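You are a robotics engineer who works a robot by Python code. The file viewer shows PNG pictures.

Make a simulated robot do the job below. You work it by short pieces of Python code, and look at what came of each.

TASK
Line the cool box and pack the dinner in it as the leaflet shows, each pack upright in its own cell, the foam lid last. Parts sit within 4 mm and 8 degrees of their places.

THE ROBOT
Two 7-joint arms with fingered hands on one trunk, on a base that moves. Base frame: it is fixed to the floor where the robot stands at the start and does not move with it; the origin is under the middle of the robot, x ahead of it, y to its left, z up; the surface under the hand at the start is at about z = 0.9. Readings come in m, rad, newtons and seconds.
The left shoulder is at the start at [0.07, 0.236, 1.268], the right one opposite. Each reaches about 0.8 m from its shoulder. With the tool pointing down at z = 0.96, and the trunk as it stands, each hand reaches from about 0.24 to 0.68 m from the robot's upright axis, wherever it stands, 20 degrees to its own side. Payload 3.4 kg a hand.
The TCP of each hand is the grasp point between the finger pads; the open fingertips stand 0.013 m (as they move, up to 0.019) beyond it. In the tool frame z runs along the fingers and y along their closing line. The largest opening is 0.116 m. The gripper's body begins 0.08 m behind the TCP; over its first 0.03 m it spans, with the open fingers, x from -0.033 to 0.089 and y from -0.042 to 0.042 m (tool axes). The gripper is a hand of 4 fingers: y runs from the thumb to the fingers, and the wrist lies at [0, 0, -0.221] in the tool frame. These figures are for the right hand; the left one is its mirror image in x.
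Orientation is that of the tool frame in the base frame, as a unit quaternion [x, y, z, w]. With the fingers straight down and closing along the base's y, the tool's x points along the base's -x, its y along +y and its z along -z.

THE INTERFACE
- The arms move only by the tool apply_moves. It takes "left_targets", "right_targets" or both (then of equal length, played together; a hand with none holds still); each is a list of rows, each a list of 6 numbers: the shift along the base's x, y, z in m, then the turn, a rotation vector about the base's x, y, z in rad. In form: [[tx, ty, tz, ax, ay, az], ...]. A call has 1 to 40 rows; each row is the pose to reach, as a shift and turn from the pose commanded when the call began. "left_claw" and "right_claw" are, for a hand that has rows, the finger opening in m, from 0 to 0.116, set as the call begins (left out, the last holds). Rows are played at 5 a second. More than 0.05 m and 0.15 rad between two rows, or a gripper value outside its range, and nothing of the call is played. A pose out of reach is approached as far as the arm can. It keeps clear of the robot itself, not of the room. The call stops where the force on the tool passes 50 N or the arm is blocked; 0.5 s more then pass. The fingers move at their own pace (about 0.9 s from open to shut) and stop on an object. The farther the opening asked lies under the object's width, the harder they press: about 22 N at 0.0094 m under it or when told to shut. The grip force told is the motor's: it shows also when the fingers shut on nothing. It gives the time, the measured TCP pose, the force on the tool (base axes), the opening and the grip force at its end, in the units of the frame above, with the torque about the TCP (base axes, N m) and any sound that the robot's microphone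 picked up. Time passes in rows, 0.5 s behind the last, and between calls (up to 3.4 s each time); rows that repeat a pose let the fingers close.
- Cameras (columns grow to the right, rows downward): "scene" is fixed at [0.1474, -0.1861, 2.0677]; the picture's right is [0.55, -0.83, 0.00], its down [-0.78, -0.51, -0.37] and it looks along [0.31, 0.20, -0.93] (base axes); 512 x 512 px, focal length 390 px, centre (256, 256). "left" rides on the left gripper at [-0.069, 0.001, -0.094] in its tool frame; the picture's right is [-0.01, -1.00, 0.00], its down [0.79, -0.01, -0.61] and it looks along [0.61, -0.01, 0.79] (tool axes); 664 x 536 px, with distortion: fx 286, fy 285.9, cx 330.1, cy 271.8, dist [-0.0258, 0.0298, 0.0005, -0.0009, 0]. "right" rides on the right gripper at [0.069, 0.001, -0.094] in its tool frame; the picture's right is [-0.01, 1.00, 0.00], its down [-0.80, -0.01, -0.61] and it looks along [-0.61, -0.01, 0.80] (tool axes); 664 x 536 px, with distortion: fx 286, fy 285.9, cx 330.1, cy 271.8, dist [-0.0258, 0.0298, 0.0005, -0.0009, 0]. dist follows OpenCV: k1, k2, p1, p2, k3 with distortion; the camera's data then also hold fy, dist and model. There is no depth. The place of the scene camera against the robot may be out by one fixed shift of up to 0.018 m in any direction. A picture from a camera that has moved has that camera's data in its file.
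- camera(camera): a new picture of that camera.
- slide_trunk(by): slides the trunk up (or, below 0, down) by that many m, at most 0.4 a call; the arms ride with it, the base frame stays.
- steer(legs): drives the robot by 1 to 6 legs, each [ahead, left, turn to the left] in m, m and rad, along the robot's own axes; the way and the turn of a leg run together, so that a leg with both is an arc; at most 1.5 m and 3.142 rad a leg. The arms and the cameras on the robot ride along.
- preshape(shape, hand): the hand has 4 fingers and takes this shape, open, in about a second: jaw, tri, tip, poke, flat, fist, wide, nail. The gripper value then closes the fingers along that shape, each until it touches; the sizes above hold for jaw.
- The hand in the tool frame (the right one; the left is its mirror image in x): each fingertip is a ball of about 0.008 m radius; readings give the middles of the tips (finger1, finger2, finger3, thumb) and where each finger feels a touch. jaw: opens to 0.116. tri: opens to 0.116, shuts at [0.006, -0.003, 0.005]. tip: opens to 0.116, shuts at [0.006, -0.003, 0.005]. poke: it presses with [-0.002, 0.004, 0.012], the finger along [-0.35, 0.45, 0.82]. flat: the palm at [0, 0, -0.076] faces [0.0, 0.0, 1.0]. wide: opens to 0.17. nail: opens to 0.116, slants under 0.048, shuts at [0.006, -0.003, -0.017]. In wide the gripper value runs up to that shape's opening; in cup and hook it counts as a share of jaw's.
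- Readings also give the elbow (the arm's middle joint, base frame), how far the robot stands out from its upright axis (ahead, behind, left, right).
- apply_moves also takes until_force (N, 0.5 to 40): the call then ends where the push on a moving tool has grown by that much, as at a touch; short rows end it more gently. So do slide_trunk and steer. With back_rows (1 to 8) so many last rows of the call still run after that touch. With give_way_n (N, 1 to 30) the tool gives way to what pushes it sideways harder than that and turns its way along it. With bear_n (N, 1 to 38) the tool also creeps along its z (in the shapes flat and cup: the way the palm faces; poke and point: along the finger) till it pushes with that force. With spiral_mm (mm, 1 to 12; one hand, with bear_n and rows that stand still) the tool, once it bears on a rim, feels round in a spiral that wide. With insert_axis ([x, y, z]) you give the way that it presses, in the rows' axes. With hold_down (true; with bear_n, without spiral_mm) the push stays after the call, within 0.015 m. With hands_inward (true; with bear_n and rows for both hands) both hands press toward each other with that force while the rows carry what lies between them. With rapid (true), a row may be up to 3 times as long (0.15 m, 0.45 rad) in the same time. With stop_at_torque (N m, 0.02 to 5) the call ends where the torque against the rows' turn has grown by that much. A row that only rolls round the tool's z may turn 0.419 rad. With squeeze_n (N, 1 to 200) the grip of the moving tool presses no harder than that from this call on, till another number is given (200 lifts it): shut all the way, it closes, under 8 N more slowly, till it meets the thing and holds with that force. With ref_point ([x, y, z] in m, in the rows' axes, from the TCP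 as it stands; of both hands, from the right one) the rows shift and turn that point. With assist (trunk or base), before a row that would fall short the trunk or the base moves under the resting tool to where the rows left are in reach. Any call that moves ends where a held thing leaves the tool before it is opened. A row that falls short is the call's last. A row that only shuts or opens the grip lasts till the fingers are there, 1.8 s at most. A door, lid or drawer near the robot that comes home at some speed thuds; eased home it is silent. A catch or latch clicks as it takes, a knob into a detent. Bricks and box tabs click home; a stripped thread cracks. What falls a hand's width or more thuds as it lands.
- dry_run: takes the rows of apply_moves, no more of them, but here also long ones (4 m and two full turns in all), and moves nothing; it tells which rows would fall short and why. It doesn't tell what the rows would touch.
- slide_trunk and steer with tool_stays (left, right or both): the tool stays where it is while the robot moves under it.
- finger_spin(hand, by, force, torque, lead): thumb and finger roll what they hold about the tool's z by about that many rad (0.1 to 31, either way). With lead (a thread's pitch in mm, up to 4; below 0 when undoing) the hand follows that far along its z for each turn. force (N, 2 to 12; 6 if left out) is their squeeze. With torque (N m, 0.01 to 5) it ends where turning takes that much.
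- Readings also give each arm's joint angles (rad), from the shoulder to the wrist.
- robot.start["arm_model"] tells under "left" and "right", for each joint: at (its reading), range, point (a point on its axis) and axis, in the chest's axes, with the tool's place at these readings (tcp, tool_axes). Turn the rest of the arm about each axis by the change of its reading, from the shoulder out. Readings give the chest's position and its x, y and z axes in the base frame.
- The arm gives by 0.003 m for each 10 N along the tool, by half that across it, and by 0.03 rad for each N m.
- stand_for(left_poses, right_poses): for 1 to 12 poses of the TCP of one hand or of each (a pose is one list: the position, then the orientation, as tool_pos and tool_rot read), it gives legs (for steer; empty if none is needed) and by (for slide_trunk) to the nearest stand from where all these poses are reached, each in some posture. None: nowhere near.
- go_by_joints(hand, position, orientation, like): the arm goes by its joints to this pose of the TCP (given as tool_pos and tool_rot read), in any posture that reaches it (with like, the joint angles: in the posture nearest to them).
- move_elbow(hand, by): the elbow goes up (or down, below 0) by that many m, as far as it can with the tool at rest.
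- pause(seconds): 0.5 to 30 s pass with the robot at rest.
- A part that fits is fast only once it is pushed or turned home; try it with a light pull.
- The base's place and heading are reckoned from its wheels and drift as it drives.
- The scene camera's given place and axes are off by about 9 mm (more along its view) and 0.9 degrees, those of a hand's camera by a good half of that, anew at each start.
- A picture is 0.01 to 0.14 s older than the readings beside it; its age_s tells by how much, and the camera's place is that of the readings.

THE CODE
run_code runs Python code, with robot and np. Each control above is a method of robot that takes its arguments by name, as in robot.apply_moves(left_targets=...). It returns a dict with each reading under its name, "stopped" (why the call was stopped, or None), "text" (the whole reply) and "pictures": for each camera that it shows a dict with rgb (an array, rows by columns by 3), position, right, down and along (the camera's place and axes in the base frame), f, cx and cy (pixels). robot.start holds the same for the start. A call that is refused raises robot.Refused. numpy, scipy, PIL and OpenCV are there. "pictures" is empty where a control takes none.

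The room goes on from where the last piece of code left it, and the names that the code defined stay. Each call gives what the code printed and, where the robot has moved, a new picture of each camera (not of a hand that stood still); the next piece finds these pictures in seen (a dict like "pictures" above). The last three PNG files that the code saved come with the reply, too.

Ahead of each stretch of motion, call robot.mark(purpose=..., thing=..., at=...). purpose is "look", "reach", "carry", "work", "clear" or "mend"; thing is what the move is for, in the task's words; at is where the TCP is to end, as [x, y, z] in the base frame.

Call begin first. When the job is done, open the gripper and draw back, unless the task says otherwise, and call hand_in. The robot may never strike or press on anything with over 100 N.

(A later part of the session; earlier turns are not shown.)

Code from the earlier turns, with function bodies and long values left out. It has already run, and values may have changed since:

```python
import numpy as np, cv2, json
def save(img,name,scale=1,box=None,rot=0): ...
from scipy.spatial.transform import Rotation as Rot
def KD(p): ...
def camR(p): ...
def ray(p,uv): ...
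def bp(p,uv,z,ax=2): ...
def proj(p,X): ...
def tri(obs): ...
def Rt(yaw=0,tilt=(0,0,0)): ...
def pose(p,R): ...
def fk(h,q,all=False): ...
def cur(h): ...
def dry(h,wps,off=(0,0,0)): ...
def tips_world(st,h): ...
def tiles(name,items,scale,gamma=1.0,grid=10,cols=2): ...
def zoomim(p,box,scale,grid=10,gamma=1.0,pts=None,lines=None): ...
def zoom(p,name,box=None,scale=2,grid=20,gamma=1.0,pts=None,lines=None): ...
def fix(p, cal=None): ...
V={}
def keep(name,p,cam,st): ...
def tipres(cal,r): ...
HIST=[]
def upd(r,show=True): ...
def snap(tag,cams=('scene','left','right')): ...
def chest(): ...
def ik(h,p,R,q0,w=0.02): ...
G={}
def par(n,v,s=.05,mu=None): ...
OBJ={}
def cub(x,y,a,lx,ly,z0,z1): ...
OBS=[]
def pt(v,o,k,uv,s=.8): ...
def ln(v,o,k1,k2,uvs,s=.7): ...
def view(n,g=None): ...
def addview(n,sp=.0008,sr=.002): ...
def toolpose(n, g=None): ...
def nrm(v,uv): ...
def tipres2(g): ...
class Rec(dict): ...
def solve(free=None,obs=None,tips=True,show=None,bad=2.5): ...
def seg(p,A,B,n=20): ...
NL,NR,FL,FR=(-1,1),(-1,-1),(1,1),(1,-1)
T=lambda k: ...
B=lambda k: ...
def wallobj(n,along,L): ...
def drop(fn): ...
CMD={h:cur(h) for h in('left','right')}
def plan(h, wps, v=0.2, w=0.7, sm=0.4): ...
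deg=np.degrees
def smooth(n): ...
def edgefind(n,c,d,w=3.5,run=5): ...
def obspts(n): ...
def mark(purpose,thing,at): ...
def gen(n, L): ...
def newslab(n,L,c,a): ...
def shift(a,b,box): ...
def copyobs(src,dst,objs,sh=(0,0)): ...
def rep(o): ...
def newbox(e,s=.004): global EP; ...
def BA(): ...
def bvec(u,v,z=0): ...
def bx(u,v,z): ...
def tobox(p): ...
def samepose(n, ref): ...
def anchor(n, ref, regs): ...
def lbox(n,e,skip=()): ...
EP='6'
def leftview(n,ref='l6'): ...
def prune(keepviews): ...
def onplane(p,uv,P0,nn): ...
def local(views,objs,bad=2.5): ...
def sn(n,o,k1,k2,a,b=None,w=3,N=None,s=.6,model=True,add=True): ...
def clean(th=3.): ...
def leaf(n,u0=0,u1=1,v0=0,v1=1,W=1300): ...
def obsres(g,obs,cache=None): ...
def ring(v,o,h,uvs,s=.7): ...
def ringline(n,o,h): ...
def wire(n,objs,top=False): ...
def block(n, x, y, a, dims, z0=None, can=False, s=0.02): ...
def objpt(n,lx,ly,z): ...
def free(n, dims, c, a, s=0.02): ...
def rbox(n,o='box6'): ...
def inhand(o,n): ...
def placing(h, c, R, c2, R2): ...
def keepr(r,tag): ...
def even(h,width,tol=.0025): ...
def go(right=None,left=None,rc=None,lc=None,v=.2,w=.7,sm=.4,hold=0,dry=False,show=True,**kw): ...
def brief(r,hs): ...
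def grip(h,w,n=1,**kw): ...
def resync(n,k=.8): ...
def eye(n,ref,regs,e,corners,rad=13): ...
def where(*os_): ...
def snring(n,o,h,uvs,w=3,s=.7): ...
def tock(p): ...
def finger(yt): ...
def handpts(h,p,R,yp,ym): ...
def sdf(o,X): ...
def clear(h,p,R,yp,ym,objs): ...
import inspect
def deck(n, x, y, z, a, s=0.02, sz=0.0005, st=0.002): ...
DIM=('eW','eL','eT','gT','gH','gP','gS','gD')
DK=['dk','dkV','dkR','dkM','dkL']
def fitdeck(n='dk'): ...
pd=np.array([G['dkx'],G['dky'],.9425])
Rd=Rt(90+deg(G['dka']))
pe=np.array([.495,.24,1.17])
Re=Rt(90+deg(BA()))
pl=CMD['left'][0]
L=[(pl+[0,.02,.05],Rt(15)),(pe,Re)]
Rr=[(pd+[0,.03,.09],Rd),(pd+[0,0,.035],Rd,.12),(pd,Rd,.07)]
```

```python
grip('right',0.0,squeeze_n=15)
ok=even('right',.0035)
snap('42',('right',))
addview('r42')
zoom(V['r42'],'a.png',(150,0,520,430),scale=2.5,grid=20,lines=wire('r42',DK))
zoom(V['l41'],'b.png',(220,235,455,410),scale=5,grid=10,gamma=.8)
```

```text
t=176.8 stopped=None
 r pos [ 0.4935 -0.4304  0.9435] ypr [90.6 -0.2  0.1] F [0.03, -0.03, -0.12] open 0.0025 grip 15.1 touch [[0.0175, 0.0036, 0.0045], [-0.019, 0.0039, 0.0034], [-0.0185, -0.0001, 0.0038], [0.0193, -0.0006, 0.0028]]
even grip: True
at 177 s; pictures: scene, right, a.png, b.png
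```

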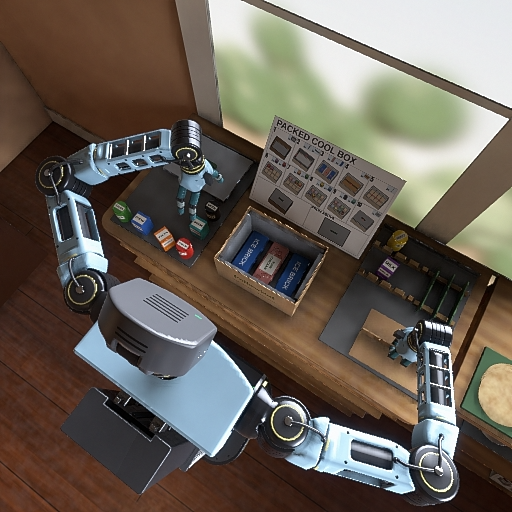

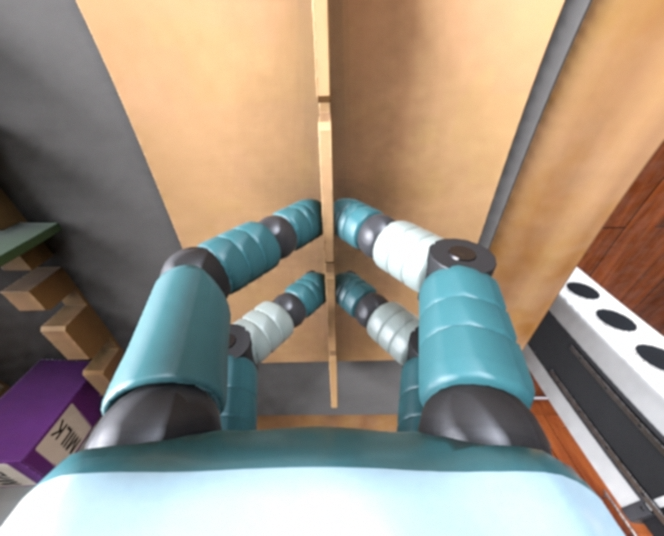

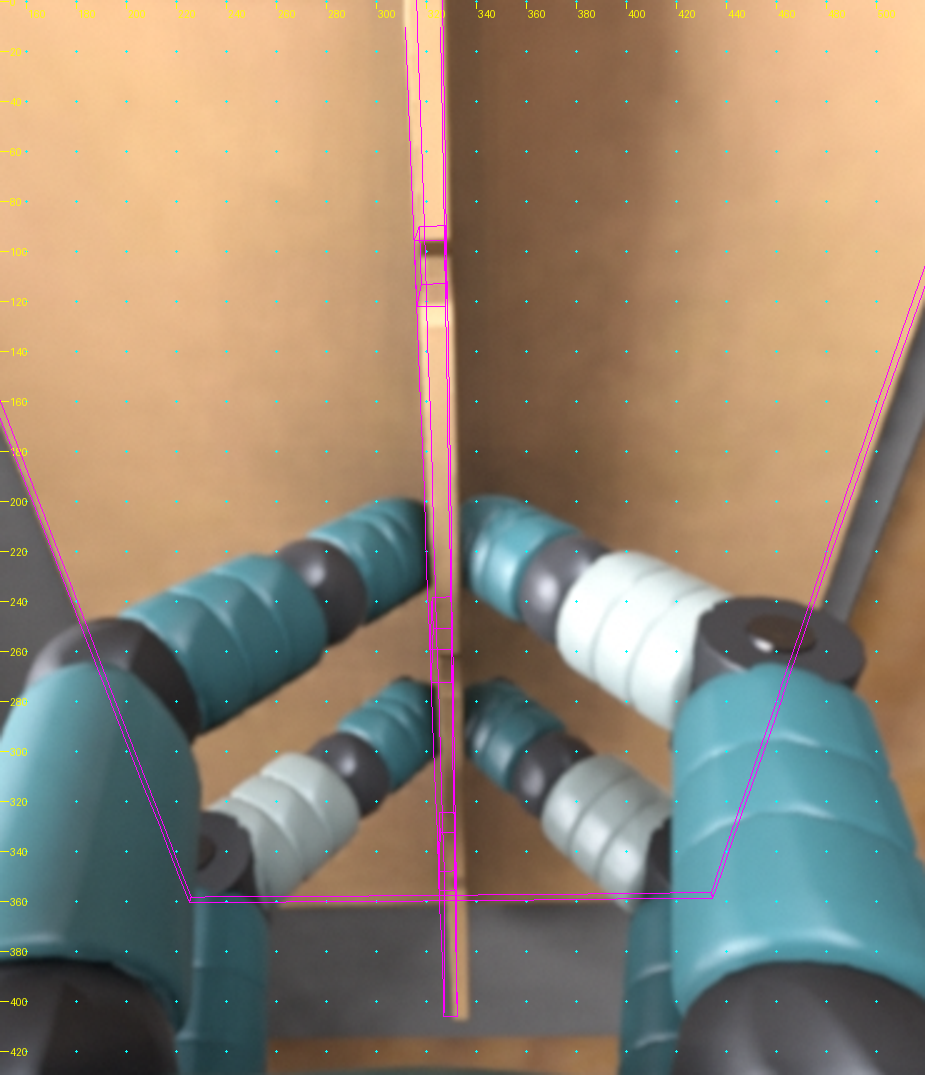

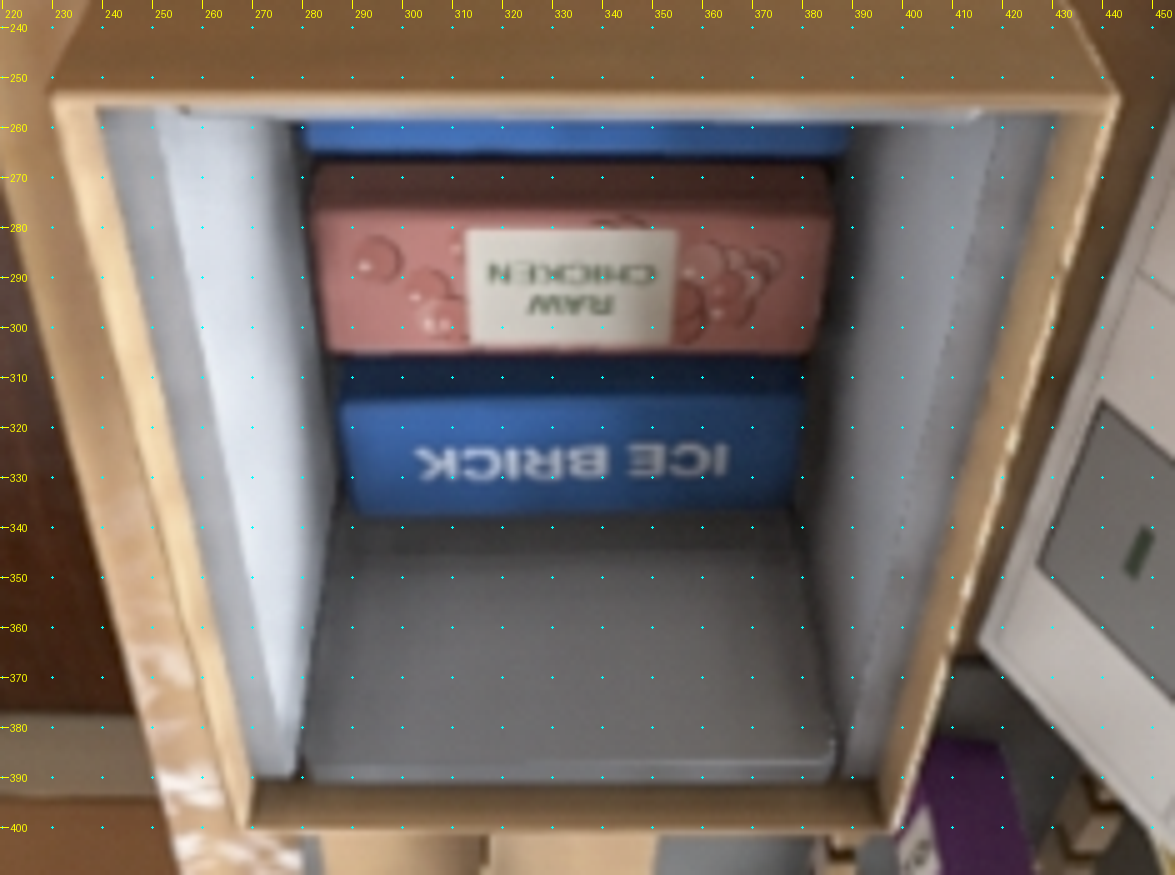

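```python
n='l41'
for k1,k2,a,b in((T(NL),T(FL),(240,253),(435,254)),(T(NR),T(FR),(272,401),(395,401.5)),(T(NL),T(NR),(232,265),(262,385)),(T(FL),T(FR),(441,265),(404,388)),(B(NL),B(FL),(265,194),(400,194.5)),(B(NL),T(NL),(254,203),(234,245)),(B(FL),T(FL),(417,203),(439,246))):
    sn(n,'box'+EP,k1,k2,a,b,w=2.5)
local([n],[])
print([round(G[f'l41_{i}']*1000,1) for i in range(6)],G['wz'])
p=view(n)
for nm,uv in(('near',[(251.5,262),(258.5,300),(266,340),(275,385)]),('far',[(418,262),(409,300),(399,340),(389,380)]),('right',[(285,387.7),(335,387.5),(383,387)]),('left',[(260,258),(335,258.5),(410,258.5)])):
    out=[]
    d=np.array(uv[-1])-uv[0];d=d/np.linalg.norm(d)
    for q in uv:
        e,g=edgefind(n,np.array(q,float),d,2,run=5)
        out.append((np.round(tobox(bp(p,e if e is not None else q,1.0235))[:2]*1000,1),round(g,1)))
    print(nm,out)
deck('d2',G['dkx'],G['dky'],G['dkz'],G['dka'],sz=.001,st=.01)
D2=[x.replace('dk','d2') for x in DK]
n='r42'
sn(n,'d2',T(FL),T(FR),(82,10),(175,235),w=6,model=False)
sn(n,'d2',T(NL),T(NR),(560,10),(482,230),w=6,model=False)
sn(n,'d2',T(NL),T(FL),(268,362),(320,362),w=3,model=False);sn(n,'d2',T(NL),T(FL),(342,361),(392,361),w=3,model=False)
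sn(n,'d2V',T(NL),T(NR),(328,10),(329,80),w=3,model=False);sn(n,'d2V',T(NL),T(NR),(331,135),(332,190),w=3,model=False);sn(n,'d2V',T(NL),T(NR),(336,370),(337,400),w=3,model=False);sn(n,'d2V',T(FL),T(FR),(329,370),(330,400),w=3,model=False)
pt(n,'d2V',T(NL),(337,407.5));pt(n,'d2R',T(NR),(329,96));pt(n,'d2R',T(NL),(330,120.5));pt(n,'d2M',T(NR),(333.5,261))
local([n],['d2']);c,R=inhand('d2',n)
zoom(V['r42'],'a.png',(50,0,600,430),scale=1.9,grid=0,lines=wire('r42',D2))
```

```text
l41 box30 (-1, 1, 1) (1, 1, 1) [0.8, 0.6, 0.2]
   l41 box30 (-1, -1, 1) (1, -1, 1) [-0.4, -0.3, 0.8]
   l41 box30 (-1, 1, 1) (-1, -1, 1) [-0.9, -1.0, -0.9]
   l41 box30 (1, 1, 1) (1, -1, 1) [-0.2, -0.1, -0.2]
   l41 box30 (-1, 1, 0) (1, 1, 0) [-0.0, 0.8, 0.6]
   l41 box30 (-1, 1, 0) (-1, 1, 1) [-0.2, -0.4]
   l41 box30 (1, 1, 0) (1, 1, 1) [-0.0, 0.1]
rms 0.6 n 6

[np.float64(-0.2), np.float64(0.6), np.float64(0.3), np.float64(-0.1), np.float64(0.7), np.float64(-0.4)] 1.0279620898536685
near [(array([-84.7, 114.5]), np.float64(26.4)), (array([-84.8,  62.5]), np.float64(47.5)), (array([-84.9,  -6.7]), np.float64(44.9)), (array([ -87.6, -112. ]), np.float64(8.2))]
far [(array([ 82.3, 115.5]), np.float64(12.8)), (array([82.3, 63.3]), np.float64(16.1)), (array([83.2, -6.6]), np.float64(3.3)), (array([ 82.2, -97.6]), np.float64(28.4))]
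right [(array([ -72.7, -118.6]), np.float64(7.0)), (array([   2.4, -114.9]), np.float64(9.6)), (array([  74.9, -118.9]), np.float64(17.3))]
left [(array([-75.4, 119.1]), np.float64(25.7)), (array([ -1.1, 119.3]), np.float64(58.8)), (array([ 73.3, 119.5]), np.float64(20.1))]
   r42 d2 (1, 1, 1) (1, -1, 1) [-3.1, -1.4, 0.3]
   r42 d2 (-1, 1, 1) (-1, -1, 1) [1.4, 2.0, 2.6]
   r42 d2 (-1, 1, 1) (1, 1, 1) [-2.3, -1.4]
   r42 d2 (-1, 1, 1) (1, 1, 1) [-1.2, -0.7]
   r42 d2V (-1, 1, 1) (-1, -1, 1) [1.3, 1.6, 1.8]
   r42 d2V (-1, 1, 1) (-1, -1, 1) [3.1, 3.3]
   r42 d2V (-1, 1, 1) (-1, -1, 1) [4.5, 4.4]
   r42 d2V (1, 1, 1) (1, -1, 1) [2.8, 3.4]
rms 0.72 n 12
d2x=0.4926(0.9) d2y=-0.4305(0.9) d2z=0.9100(0.6) d2a=0.0343(2.3) d2p=-0.0068(2.4) d2r=0.0007(2.4)
tool [ 0.4941 -0.4296  0.942 ] cmd [ 0.4937 -0.4303  0.9425] in hand [ 1.1  1.6 32. ] obj in box [ -36.3 -447.4  910. ] ypr [-0.82 -0.39  0.04]
at 177 s; pictures: a.png
```

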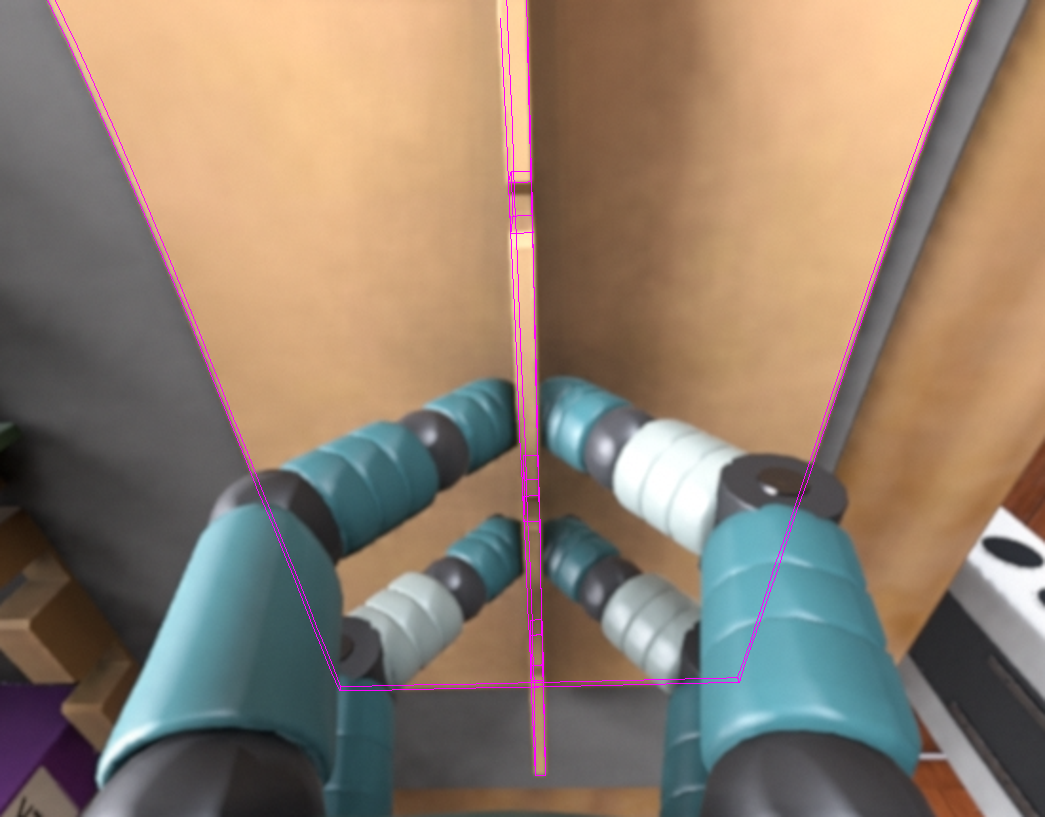

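```python
R0b=Rot.from_euler('z',BA())
c0=np.array([G['d2x'],G['d2y'],.9095]);R00=Rot.from_euler('z',G['d2a'])
ph,Rh=placing('right',c0,R00,bx(-.001,.0003,1.032),R0b)
mark('carry','cardboard deck',ph-[0,0,.092])
p0=CMD['right'][0]
go(right=[(p0+[0,0,.03],Rd,.1),(p0+[0,.03,.12],Rd),(np.array([p0[0],-.29,1.10]),Rh),(ph+[0,-.015,.035],Rh),(ph,Rh,.08)],v=.22)
even('right',.0035)
snap('43')
addview('r43');addview('l43')
zoom(V['l43'],'b.png',(210,235,465,420),scale=4.5,grid=10,gamma=.8)
zoom(V['r43'],'a.png',scale=1.6,grid=20)
```

```text
t=181.8 stopped=None
 r pos [0.5079 0.0172 1.0646] ypr [91.8 -0.3 -0. ] F [0.1, -0.1, 0.8] open 0.0031 grip 15.4 touch [[0.0178, 0.0033, 0.0025], [-0.0189, 0.0033, 0.004], [-0.0174, -0.0001, 0.0043], [0.019, -0.0008, 0.003]]
  r meas-cmd mm [ 0.7 -1.4 -0.4] deg [ 0.32  0.01 -0.29]
even grip: True
at 182 s; pictures: scene, right, b.png, a.png
```

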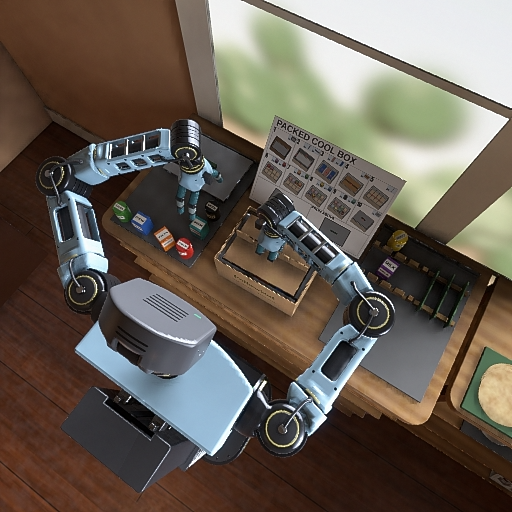

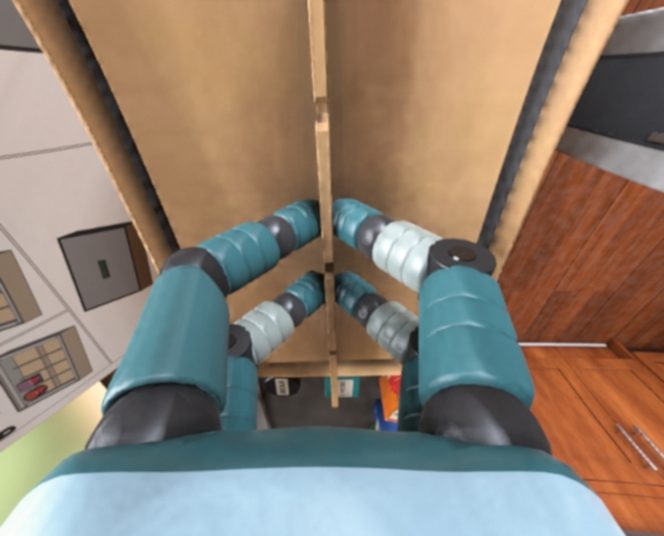

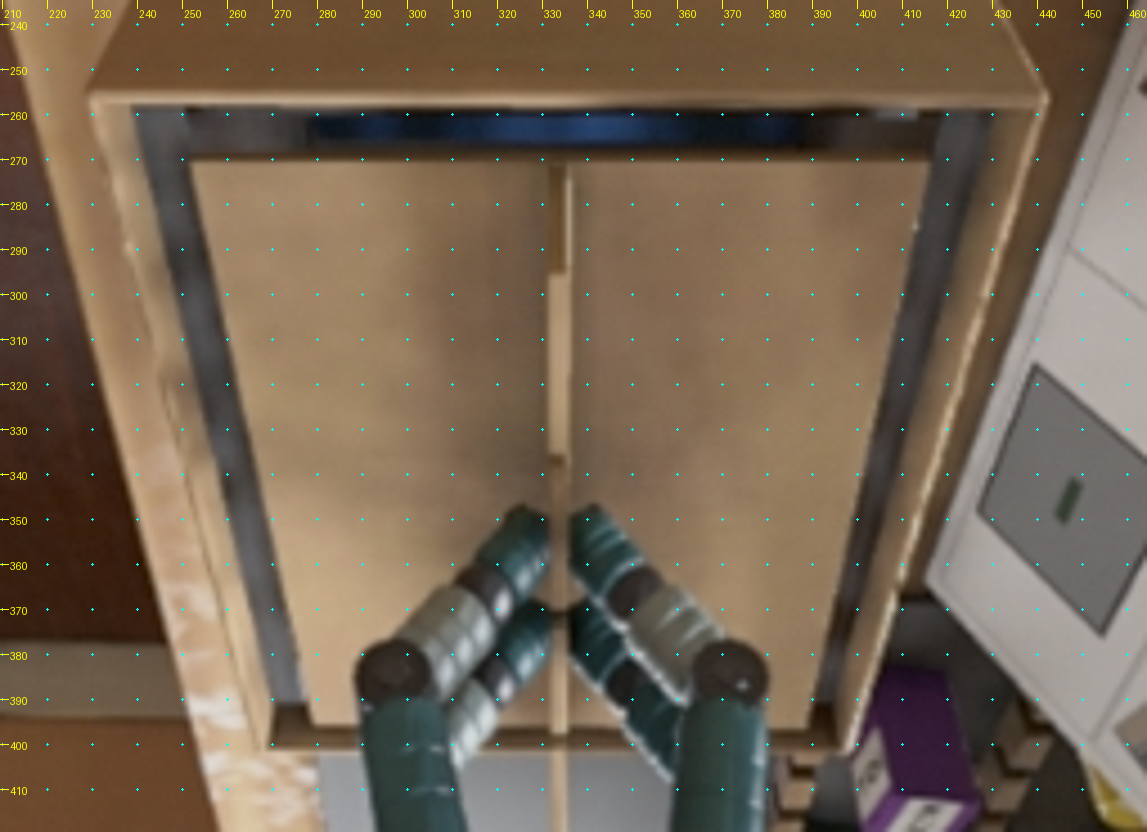

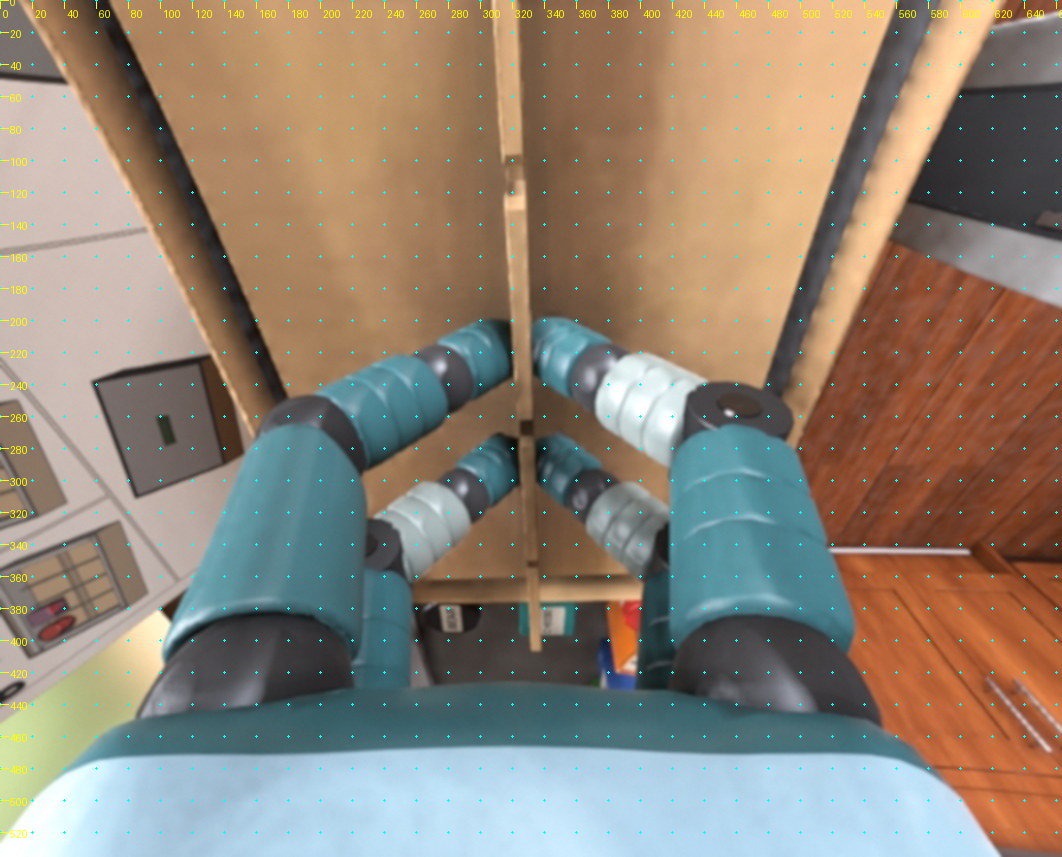

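```python
deck('d3',*bx(-.001,0,1.032),BA(),sz=.005,st=.02)
D3=[x.replace('dk','d3') for x in DK]
def lbox(n,w=3.5):
    # box edges in the left hand's waiting view
    for k1,k2,a,b in((T(NL),T(FL),(240,253),(435,254)),(T(NR),T(FR),(272,401),(395,401.5)),(T(NL),T(NR),(232,265),(262,385)),(T(FL),T(FR),(441,265),(404,388)),(B(NL),B(FL),(265,194),(400,194.5)),(B(NL),T(NL),(254,203),(234,245)),(B(FL),T(FL),(417,203),(439,246))):
        sn(n,'box'+EP,k1,k2,a,b,w=w)
n='l43'
for k1,k2,a,b in((T(NL),T(FL),(240,254.5),(435,255.3)),(T(NR),T(FR),(272,402),(285,402)),(T(NR),T(FR),(383,402),(395,402)),(T(NL),T(NR),(231,265),(262,385)),(T(FL),T(FR),(440.5,265),(403,388)),(B(NL),B(FL),(265,196),(400,196.5)),(B(NL),T(NL),(253,205),(233,247)),(B(FL),T(FL),(416,205),(438,248))):
    sn(n,'box'+EP,k1,k2,a,b,w=2,model=False)
pt(n,'d3',T(NL),(251.7,270.2));pt(n,'d3',T(FL),(416.8,270));pt(n,'d3',T(NR),(279,396));pt(n,'d3',T(FR),(388.7,396))
sn(n,'d3',T(NL),T(NR),(254,280),(277,385),w=2,model=False);sn(n,'d3',T(FL),T(FR),(414.5,280),(391,385),w=2,model=False)
pt(n,'d3V',T(NL),(331.3,295.3));pt(n,'d3V',T(FL),(335.7,295.3))
n='r43'
sn(n,'d3',T(FL),T(FR),(79,10),(174,235),w=4,model=False)
sn(n,'d3',T(NL),T(NR),(557,10),(481,230),w=4,model=False)
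sn(n,'d3',T(NL),T(FL),(268,362),(320,361.5),w=2,model=False);sn(n,'d3',T(NL),T(FL),(342,361),(392,360),w=2,model=False)
sn(n,'d3V',T(NL),T(NR),(324.5,10),(326,80),w=3,model=False);sn(n,'d3V',T(NL),T(NR),(329,135),(330,190),w=3,model=False);sn(n,'d3V',T(NL),T(NR),(337.5,382),(338,400),w=3,model=False);sn(n,'d3V',T(FL),T(FR),(330,382),(331,400),w=3,model=False)
pt(n,'d3V',T(NL),(338,407));pt(n,'d3R',T(NR),(326.5,96.5));pt(n,'d3M',T(NR),(333,262))
sn(n,'box'+EP,T(FL),T(FR),(18,10),(152,262),w=4,model=False);sn(n,'box'+EP,T(NL),T(NR),(624,10),(500,275),w=4,model=False)
sn(n,'box'+EP,T(NL),T(FL),(262,377),(322,376),w=2,model=False);sn(n,'box'+EP,T(NL),T(FL),(345,375.5),(398,374.5),w=2,model=False)
local(['l43','r43'],['d3']);c,R=inhand('d3','r43')
zoom(V['r43'],'a.png',(0,0,664,430),scale=1.6,grid=0,lines=wire('r43',D3)+wire('r43',['box30'],top=True))
zoom(V['l43'],'b.png',(210,235,465,420),scale=4.5,grid=0,gamma=.8,lines=wire('l43',D3[:2])+wire('l43',['box30'],top=True))
```

```text
l43 box30 (-1, 1, 1) (1, 1, 1) [0.4, 0.3, 0.2]
   l43 box30 (-1, -1, 1) (1, -1, 1) [0.1, -0.1]
   l43 box30 (-1, -1, 1) (1, -1, 1) [-0.8, 1.3]
   l43 box30 (-1, 1, 1) (-1, -1, 1) [0.2, 1.3, 1.8]
   l43 box30 (1, 1, 1) (1, -1, 1) [0.3, 0.3, 0.3]
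   l43 box30 (-1, 1, 0) (1, 1, 0) [0.1, 0.3]
   l43 box30 (-1, 1, 0) (-1, 1, 1) [0.6, 0.4]
   l43 box30 (1, 1, 0) (1, 1, 1) [0.4, 0.5]
   l43 d3 (-1, 1, 1) (-1, -1, 1) [0.7, 0.2, 0.2]
   l43 d3 (1, 1, 1) (1, -1, 1) [0.5, -0.6, -1.7]
   r43 d3 (1, 1, 1) (1, -1, 1) [-13.4, -8.8]
   r43 d3 (-1, 1, 1) (-1, -1, 1) [-6.4, -4.5, -2.7]
   r43 d3 (-1, 1, 1) (1, 1, 1) [-3.2, -2.4]
   r43 d3 (-1, 1, 1) (1, 1, 1) [-1.4, -1.5]
   r43 d3V (-1, 1, 1) (-1, -1, 1) [-11.8, -11.2, -10.2]
   r43 d3V (-1, 1, 1) (-1, -1, 1) [-7.6, -6.6]
   r43 d3V (-1, 1, 1) (-1, -1, 1) [-0.8, -0.9]
   r43 d3V (1, 1, 1) (1, -1, 1) [-2.8, -2.3]
   r43 box30 (1, 1, 1) (1, -1, 1) [-6.4, -1.8, -1.3]
   r43 box30 (-1, 1, 1) (-1, -1, 1) [-2.8, -2.0, -1.5]
   r43 box30 (-1, 1, 1) (1, 1, 1) [-2.0, -2.6, -2.2]
   r43 box30 (-1, 1, 1) (1, 1, 1) [-2.3, -2.1]
rms 0.96 n 18
  bad ('r43', 'box30', (1, 1, 1), (1, -1, 1)) [-1.   2.4  2. ]
d3x=0.5073(0.2) d3y=0.0174(0.3) d3z=1.0339(0.2) d3a=0.0609(1.5) d3p=-0.0129(2.2) d3r=-0.0105(1.9)
tool [0.5084 0.0182 1.0658] cmd [0.5072 0.0186 1.065 ] in hand [ 1.   1.1 31.9] obj in box [   0.2   -0.8 1033.9] ypr [ 0.71 -0.74 -0.6 ]
at 182 s; pictures: a.png, b.png
```

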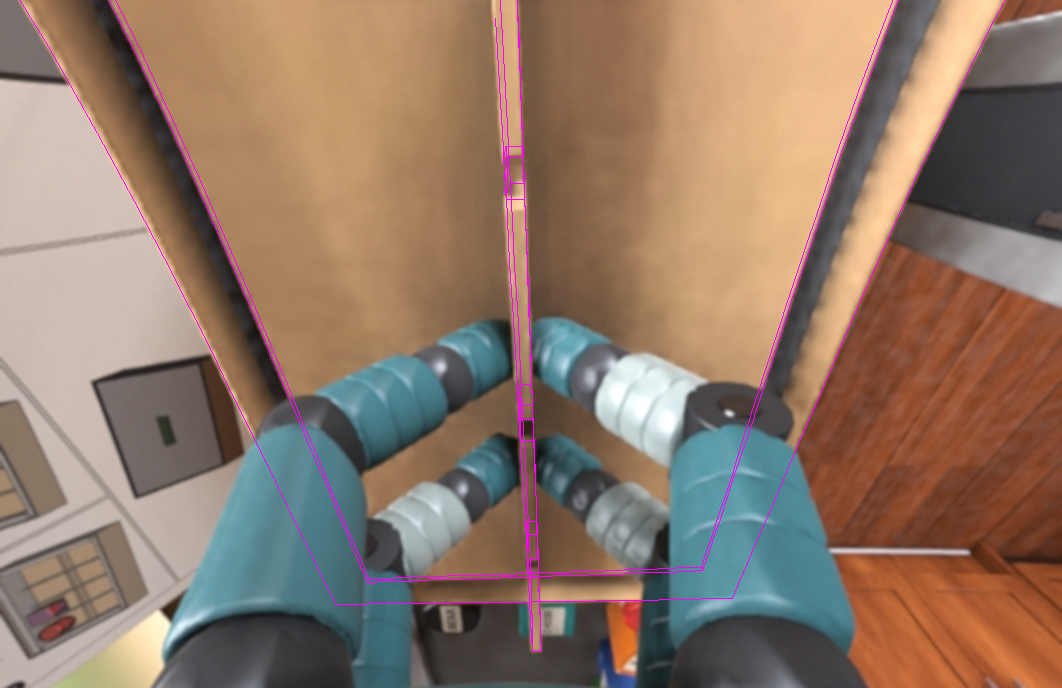

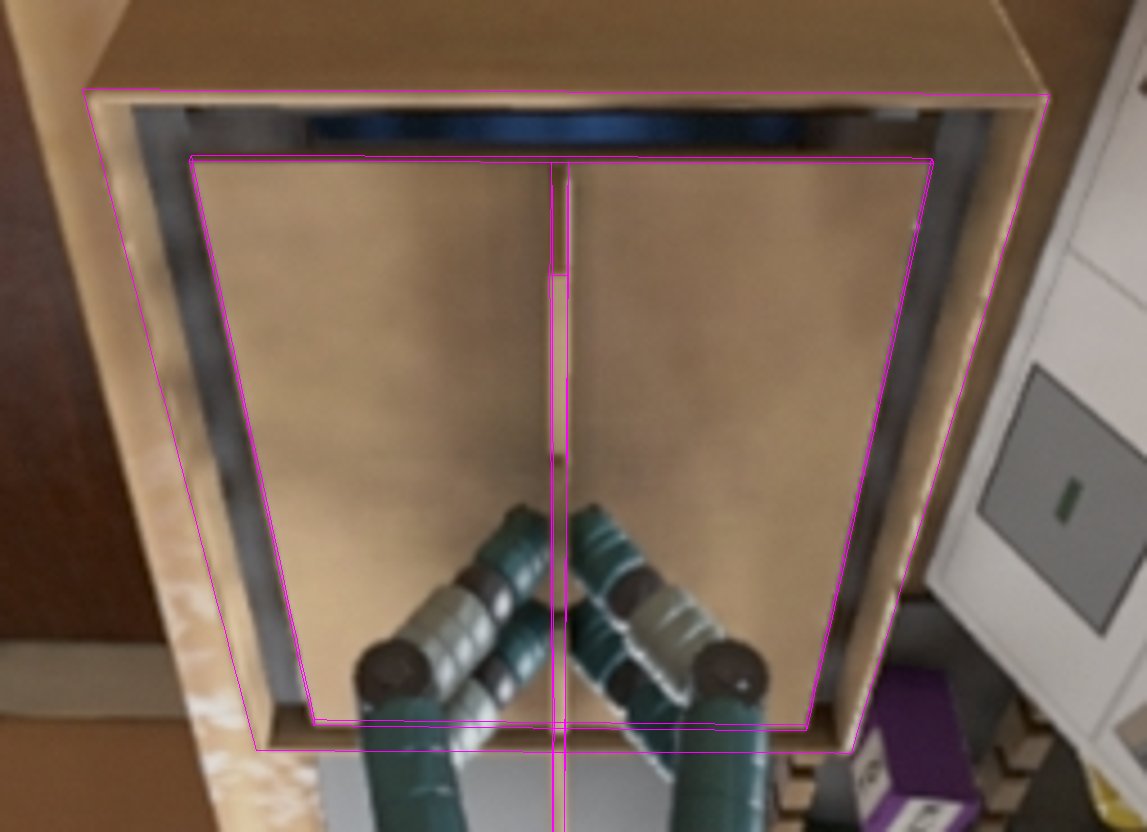

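```python
p1,R1=placing('right',c,R,bx(-.0008,.0002,1.031),R0b)
p2=p1.copy();p2[2]+=.936-1.031
r=go(right=[(p1,R1,.02),(p2,R1,.05)],sm=.2,until_force=3)
print('deck underside z ~',CMD['right'][0][2]-p1[2]+1.031)
snap('44')
zoom(V['l44'],'b.png',(210,235,465,420),scale=4.5,grid=10,gamma=.7)
zoom(V['r44'],'a.png',scale=1.6,grid=20)
```

```text
t=186.5 stopped=stopped in row 12 (right hand): the force on the tool changed by as much as was asked; the commanded pose now lies on the row's line, as far along as the tool got
 r pos [0.5052 0.0186 0.9762] ypr [91.1 -0.5  0.8] F [0.0, -0.7, -0.5] open 0.0013 grip 15.3 touch [[0.0186, 0.0024, 0.0034], [-0.0196, 0.0033, 0.0032], [-0.0177, -0.0009, 0.0038], [0.0191, -0.0007, 0.0038]]
  r meas-cmd mm [-1.4 -0.6 -0. ] deg [-0.09  0.05 -0.23]
deck underside z ~ 0.94507403357804
at 186 s; pictures: scene, right, b.png, a.png
```

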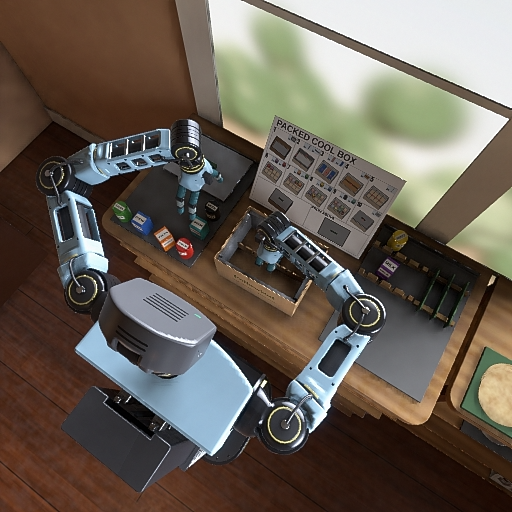

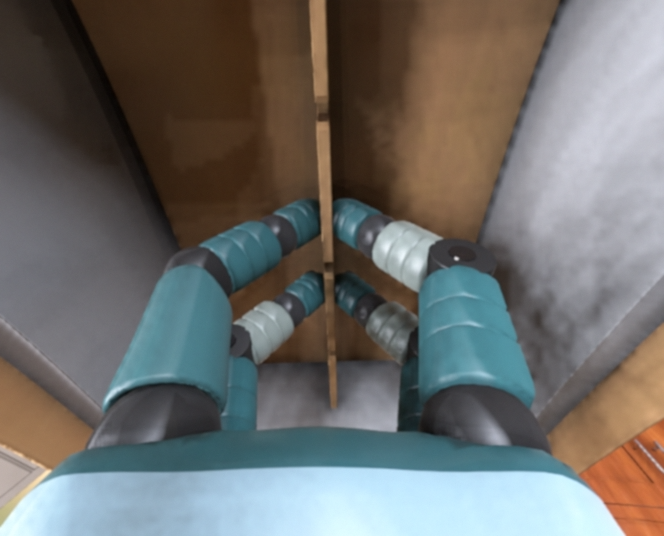

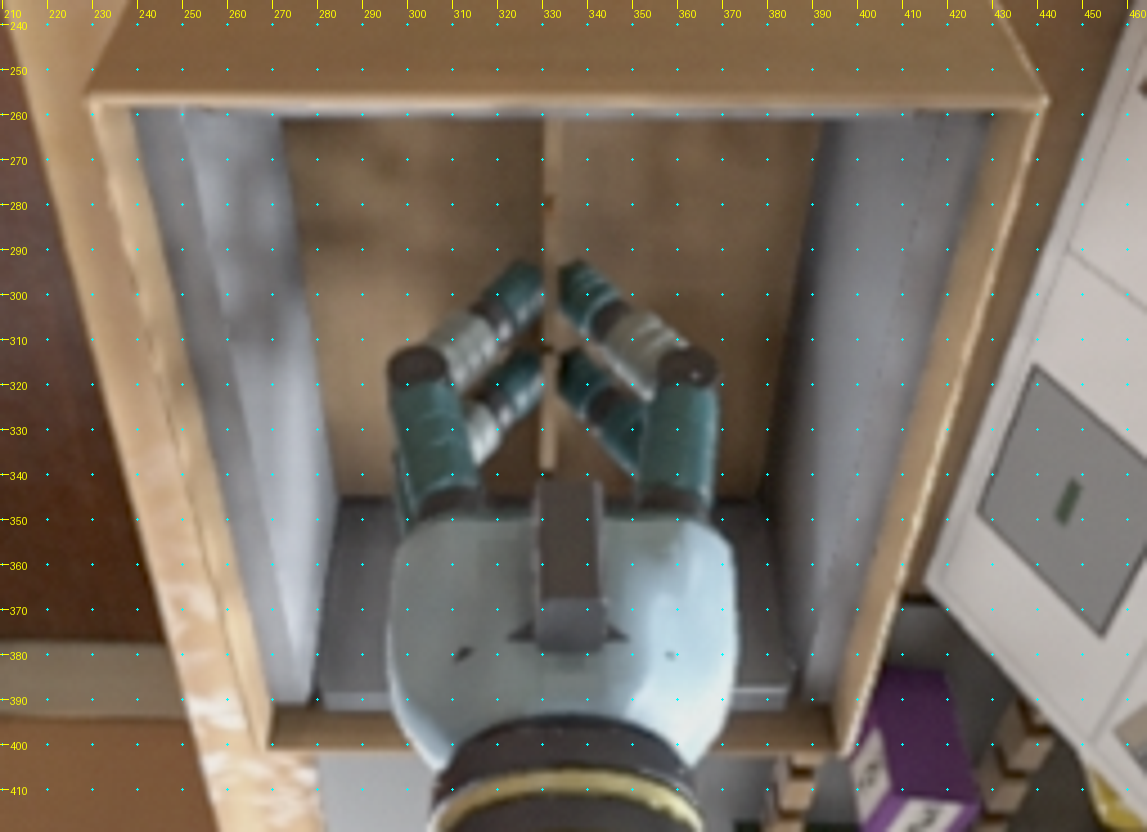

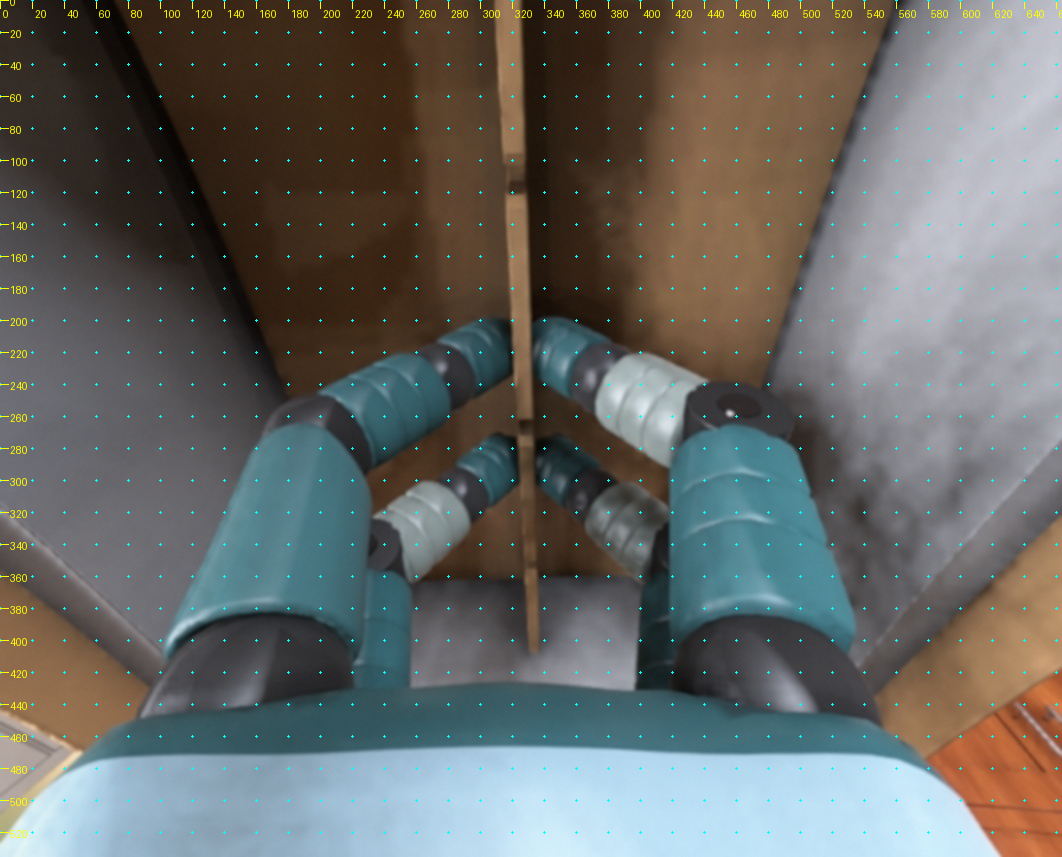

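```python
def lbox(n,w=2.5):
    addview(n)
    for k1,k2,a,b in((T(NL),T(FL),(240,254.5),(435,255.3)),(T(NR),T(FR),(272,402),(285,402)),(T(NR),T(FR),(383,402),(395,402)),(T(NL),T(NR),(231,265),(243,315)),(T(FL),T(FR),(440.5,265),(403,388)),(B(NL),B(FL),(265,196),(400,196.5)),(B(NL),T(NL),(253,205),(233,247)),(B(FL),T(FL),(416,205),(438,248))):
        sn(n,'box'+EP,k1,k2,a,b,w=w,model=False)
VERB=False
lbox('l44');addview('r44')
deck('d4',*bx(-.001,0,.945),BA(),sz=.005,st=.02);D4=[x.replace('dk','d4') for x in DK]
n='l44'
sn(n,'d4',T(NL),T(NR),(273,270),(284,340),w=2,model=False);sn(n,'d4',T(FL),T(FR),(391,270),(378.5,340),w=2,model=False)
sn(n,'d4',T(NR),T(FR),(287,345),(296,345),w=2,model=False);sn(n,'d4',T(NR),T(FR),(370,345),(376,345),w=2,model=False)
sn(n,'d4V',T(NL),T(NR),(330.3,265),(330.2,290),w=1.5,model=False);sn(n,'d4V',T(FL),T(FR),(334.2,265),(334,290),w=1.5,model=False)
pt(n,'d4V',T(NR),(329.3,339.2));pt(n,'d4V',T(FR),(332.8,339.2))
n='r44'
sn(n,'d4',T(FL),T(FR),(79,10),(174,235),w=4,model=False)
sn(n,'d4',T(NL),T(NR),(555,10),(480,230),w=4,model=False)
sn(n,'d4',T(NL),T(FL),(268,362),(320,361.5),w=2,model=False);sn(n,'d4',T(NL),T(FL),(342,361),(392,360),w=2,model=False)
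sn(n,'d4V',T(NL),T(NR),(325.5,10),(327,80),w=3,model=False);sn(n,'d4V',T(NL),T(NR),(329,135),(331,190),w=3,model=False);sn(n,'d4V',T(NL),T(NR),(336,382),(337,400),w=3,model=False);sn(n,'d4V',T(FL),T(FR),(329,382),(330,400),w=3,model=False)
pt(n,'d4V',T(NL),(337,408));pt(n,'d4R',T(NR),(327.5,96));pt(n,'d4M',T(NR),(333,262))
sn(n,'box'+EP,T(FL),T(FR),(5,445),(45,467),w=4,model=False);sn(n,'box'+EP,T(NL),T(NR),(655,426),(588,468),w=4,model=False)
local(['l44','r44'],['d4']);c,R=inhand('d4','r44')
for h in HIST[-12:]:
    if 'text' in h and 'stopped in row' in str(h.get('stopped')): print(h['text'][:1500])
zoom(V['r44'],'a.png',scale=1.6,grid=0,gamma=.6,lines=wire('r44',D4[:2])+wire('r44',['box30'],top=True))
```

```text
rms 5.13 n 18
  bad ('l44', 'd4V', (-1, -1, 1), None) [ 0.5 23.3]
  bad ('l44', 'd4V', (1, -1, 1), None) [-0.9 23.3]
d4x=0.5048(0.2) d4y=0.0202(0.7) d4z=0.9437(0.2) d4a=0.0422(1.9) d4p=-0.0042(2.0) d4r=0.0063(2.2)
tool [0.506  0.0205 0.976 ] cmd [0.5066 0.0192 0.9762] in hand [ 0.6  0.9 32.3] obj in box [ -2.2   2.2 943.7] ypr [-0.37 -0.24  0.36]
clock: 186.5
left_tool_pos: [0.4952, 0.2417, 1.1702]
left_tool_rot: [0.723, -0.691, 0.001, 0.002]
left_ft_force: [0.0, 0.4, 1.5]
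left_moment: [-0.03, 0.0, 0.02]
left_opening: 0.1157
left_grip_force: 0.0
left_shape: jaw
left_fingertips: [[-0.0186, 0.0659, 0.0051], [0.0189, 0.0663, 0.0051], [0.0188, -0.0658, 0.0052], [-0.0178, -0.0657, 0.0046]]
left_joint angles: [1.763, 1.03, -1.419, 1.915, -1.365, 1.831, 0.963]
left_elbow: [0.2896, 0.4559, 1.3075]
right_tool_pos: [0.5052, 0.0186, 0.9762]
right_tool_rot: [0.714, -0.7, -0.008, 0.002]
right_ft_force: [0.0, -0.7, -0.5]
right_moment: [-0.01, -0.01, -0.02]
right_opening: 0.0013
right_grip_force: 15.3
right_shape: jaw
right_fingertips: [[0.0196, 0.0081, 0.003], [-0.0197, 0.0096, 0.0035], [-0.0192, -0.0054, 0.0035], [0.0188, -0.0065, 0.0033]]
right_touch: [[0.0186, 0.0024, 0.0034], [-0.0196, 0.0033, 0.0032], [-0.0177, -0.0009, 0.0038], [0.0191, -0.0007, 0.0038]]
right_joint angles: [1.484, 0.22, -1.695, 1.531, -1.639, 1.419, 1.3]
right_elbow: [0.4024, -0.2661, 1.2476]
right joints allow a turn about the tool's z of: [1.745, -4.189]
trunk travel left (down, up): [-0.78, 0.16]
robot x, y, heading: [0.0592, 0.0038, -0.005]
stands out: [0.512, 0.263, 0.525, 0.328]
chest position: [0.0646, 0.0021, 1.2727]
chest axes: [[1.0, 0.0005, -0.0031], [-0.0005, 1.0, -0.001], [0.0031, 0.001, 1.0]]
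stopped in row 12 (right hand): the force on the tool changed by as much as was asked; the commanded pose now lies on the row's line, as far along as the
at 186 s; pictures: a.png
```

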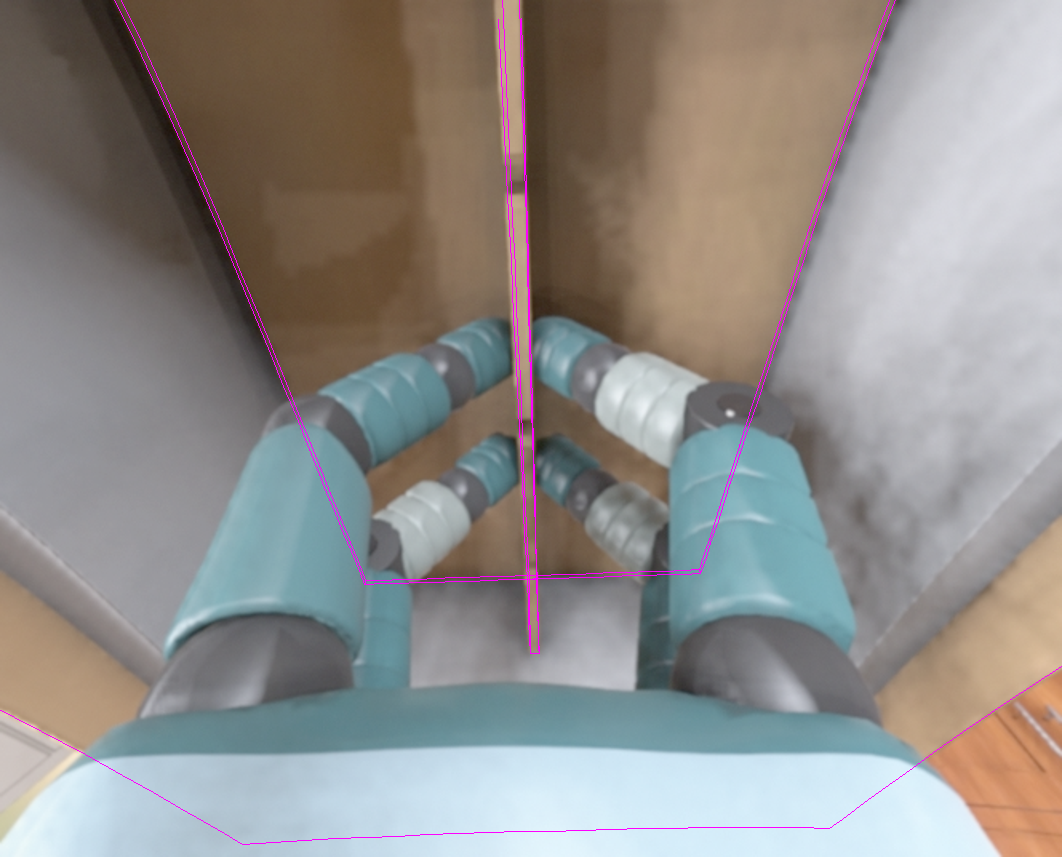

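```python
OBS[:]=[o for o in OBS if not(o[0]=='l44' and o[1]=='d4V' and o[3] is None)]
pt('l44','d4R',T(NL),(329.3,339.2));pt('l44','d4R',T(FL),(332.8,339.2))
local(['l44','r44'],['d4']);c,R=inhand('d4','r44')
d=bx(-.0004,.0002,c[2])-c;print(d)
Rn=Rot.from_euler('z',.25,degrees=True)*CMD['right'][1];p1=CMD['right'][0]+d*.9
r=go(right=[(p1,Rn,.01),(p1-[0,0,.006],Rn,.008)],sm=0,until_force=4)
print('deck underside z ~',c[2]+CMD['right'][0][2]-p1[2])
snap('45')
zoom(V['r45'],'a.png',scale=1.6,grid=0,gamma=.6)
```

```text
rms 0.76 n 18
d4x=0.5048(0.2) d4y=0.0192(0.6) d4z=0.9438(0.2) d4a=0.0420(2.0) d4p=-0.0044(2.0) d4r=0.0053(2.2)
tool [0.506  0.0196 0.976 ] cmd [0.5066 0.0192 0.9762] in hand [ 0.6  0.9 32.3] obj in box [ -2.2   1.2 943.8] ypr [-0.38 -0.25  0.3 ]
[ 0.0019 -0.0009  0.    ]
t=187.8 stopped=stopped in row 4 (right hand): the force on the tool changed by as much as was asked; the commanded pose now lies on the row's line, as far along as the tool got
 r pos [0.5082 0.0174 0.9762] ypr [91.1 -0.5  0.8] F [-0.4, 1.6, 0.7] open 0.0012 grip 14.9 touch [[0.0171, 0.0032, 0.0025], [-0.0187, 0.0032, 0.0031], [-0.018, -0.0016, 0.004], [0.0183, -0.0015, 0.0036]]
  r meas-cmd mm [-0. -1.  0.] deg [-0.09  0.05 -0.48]
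deck underside z ~ 0.9437585972996713
at 188 s; pictures: scene, a.png
```

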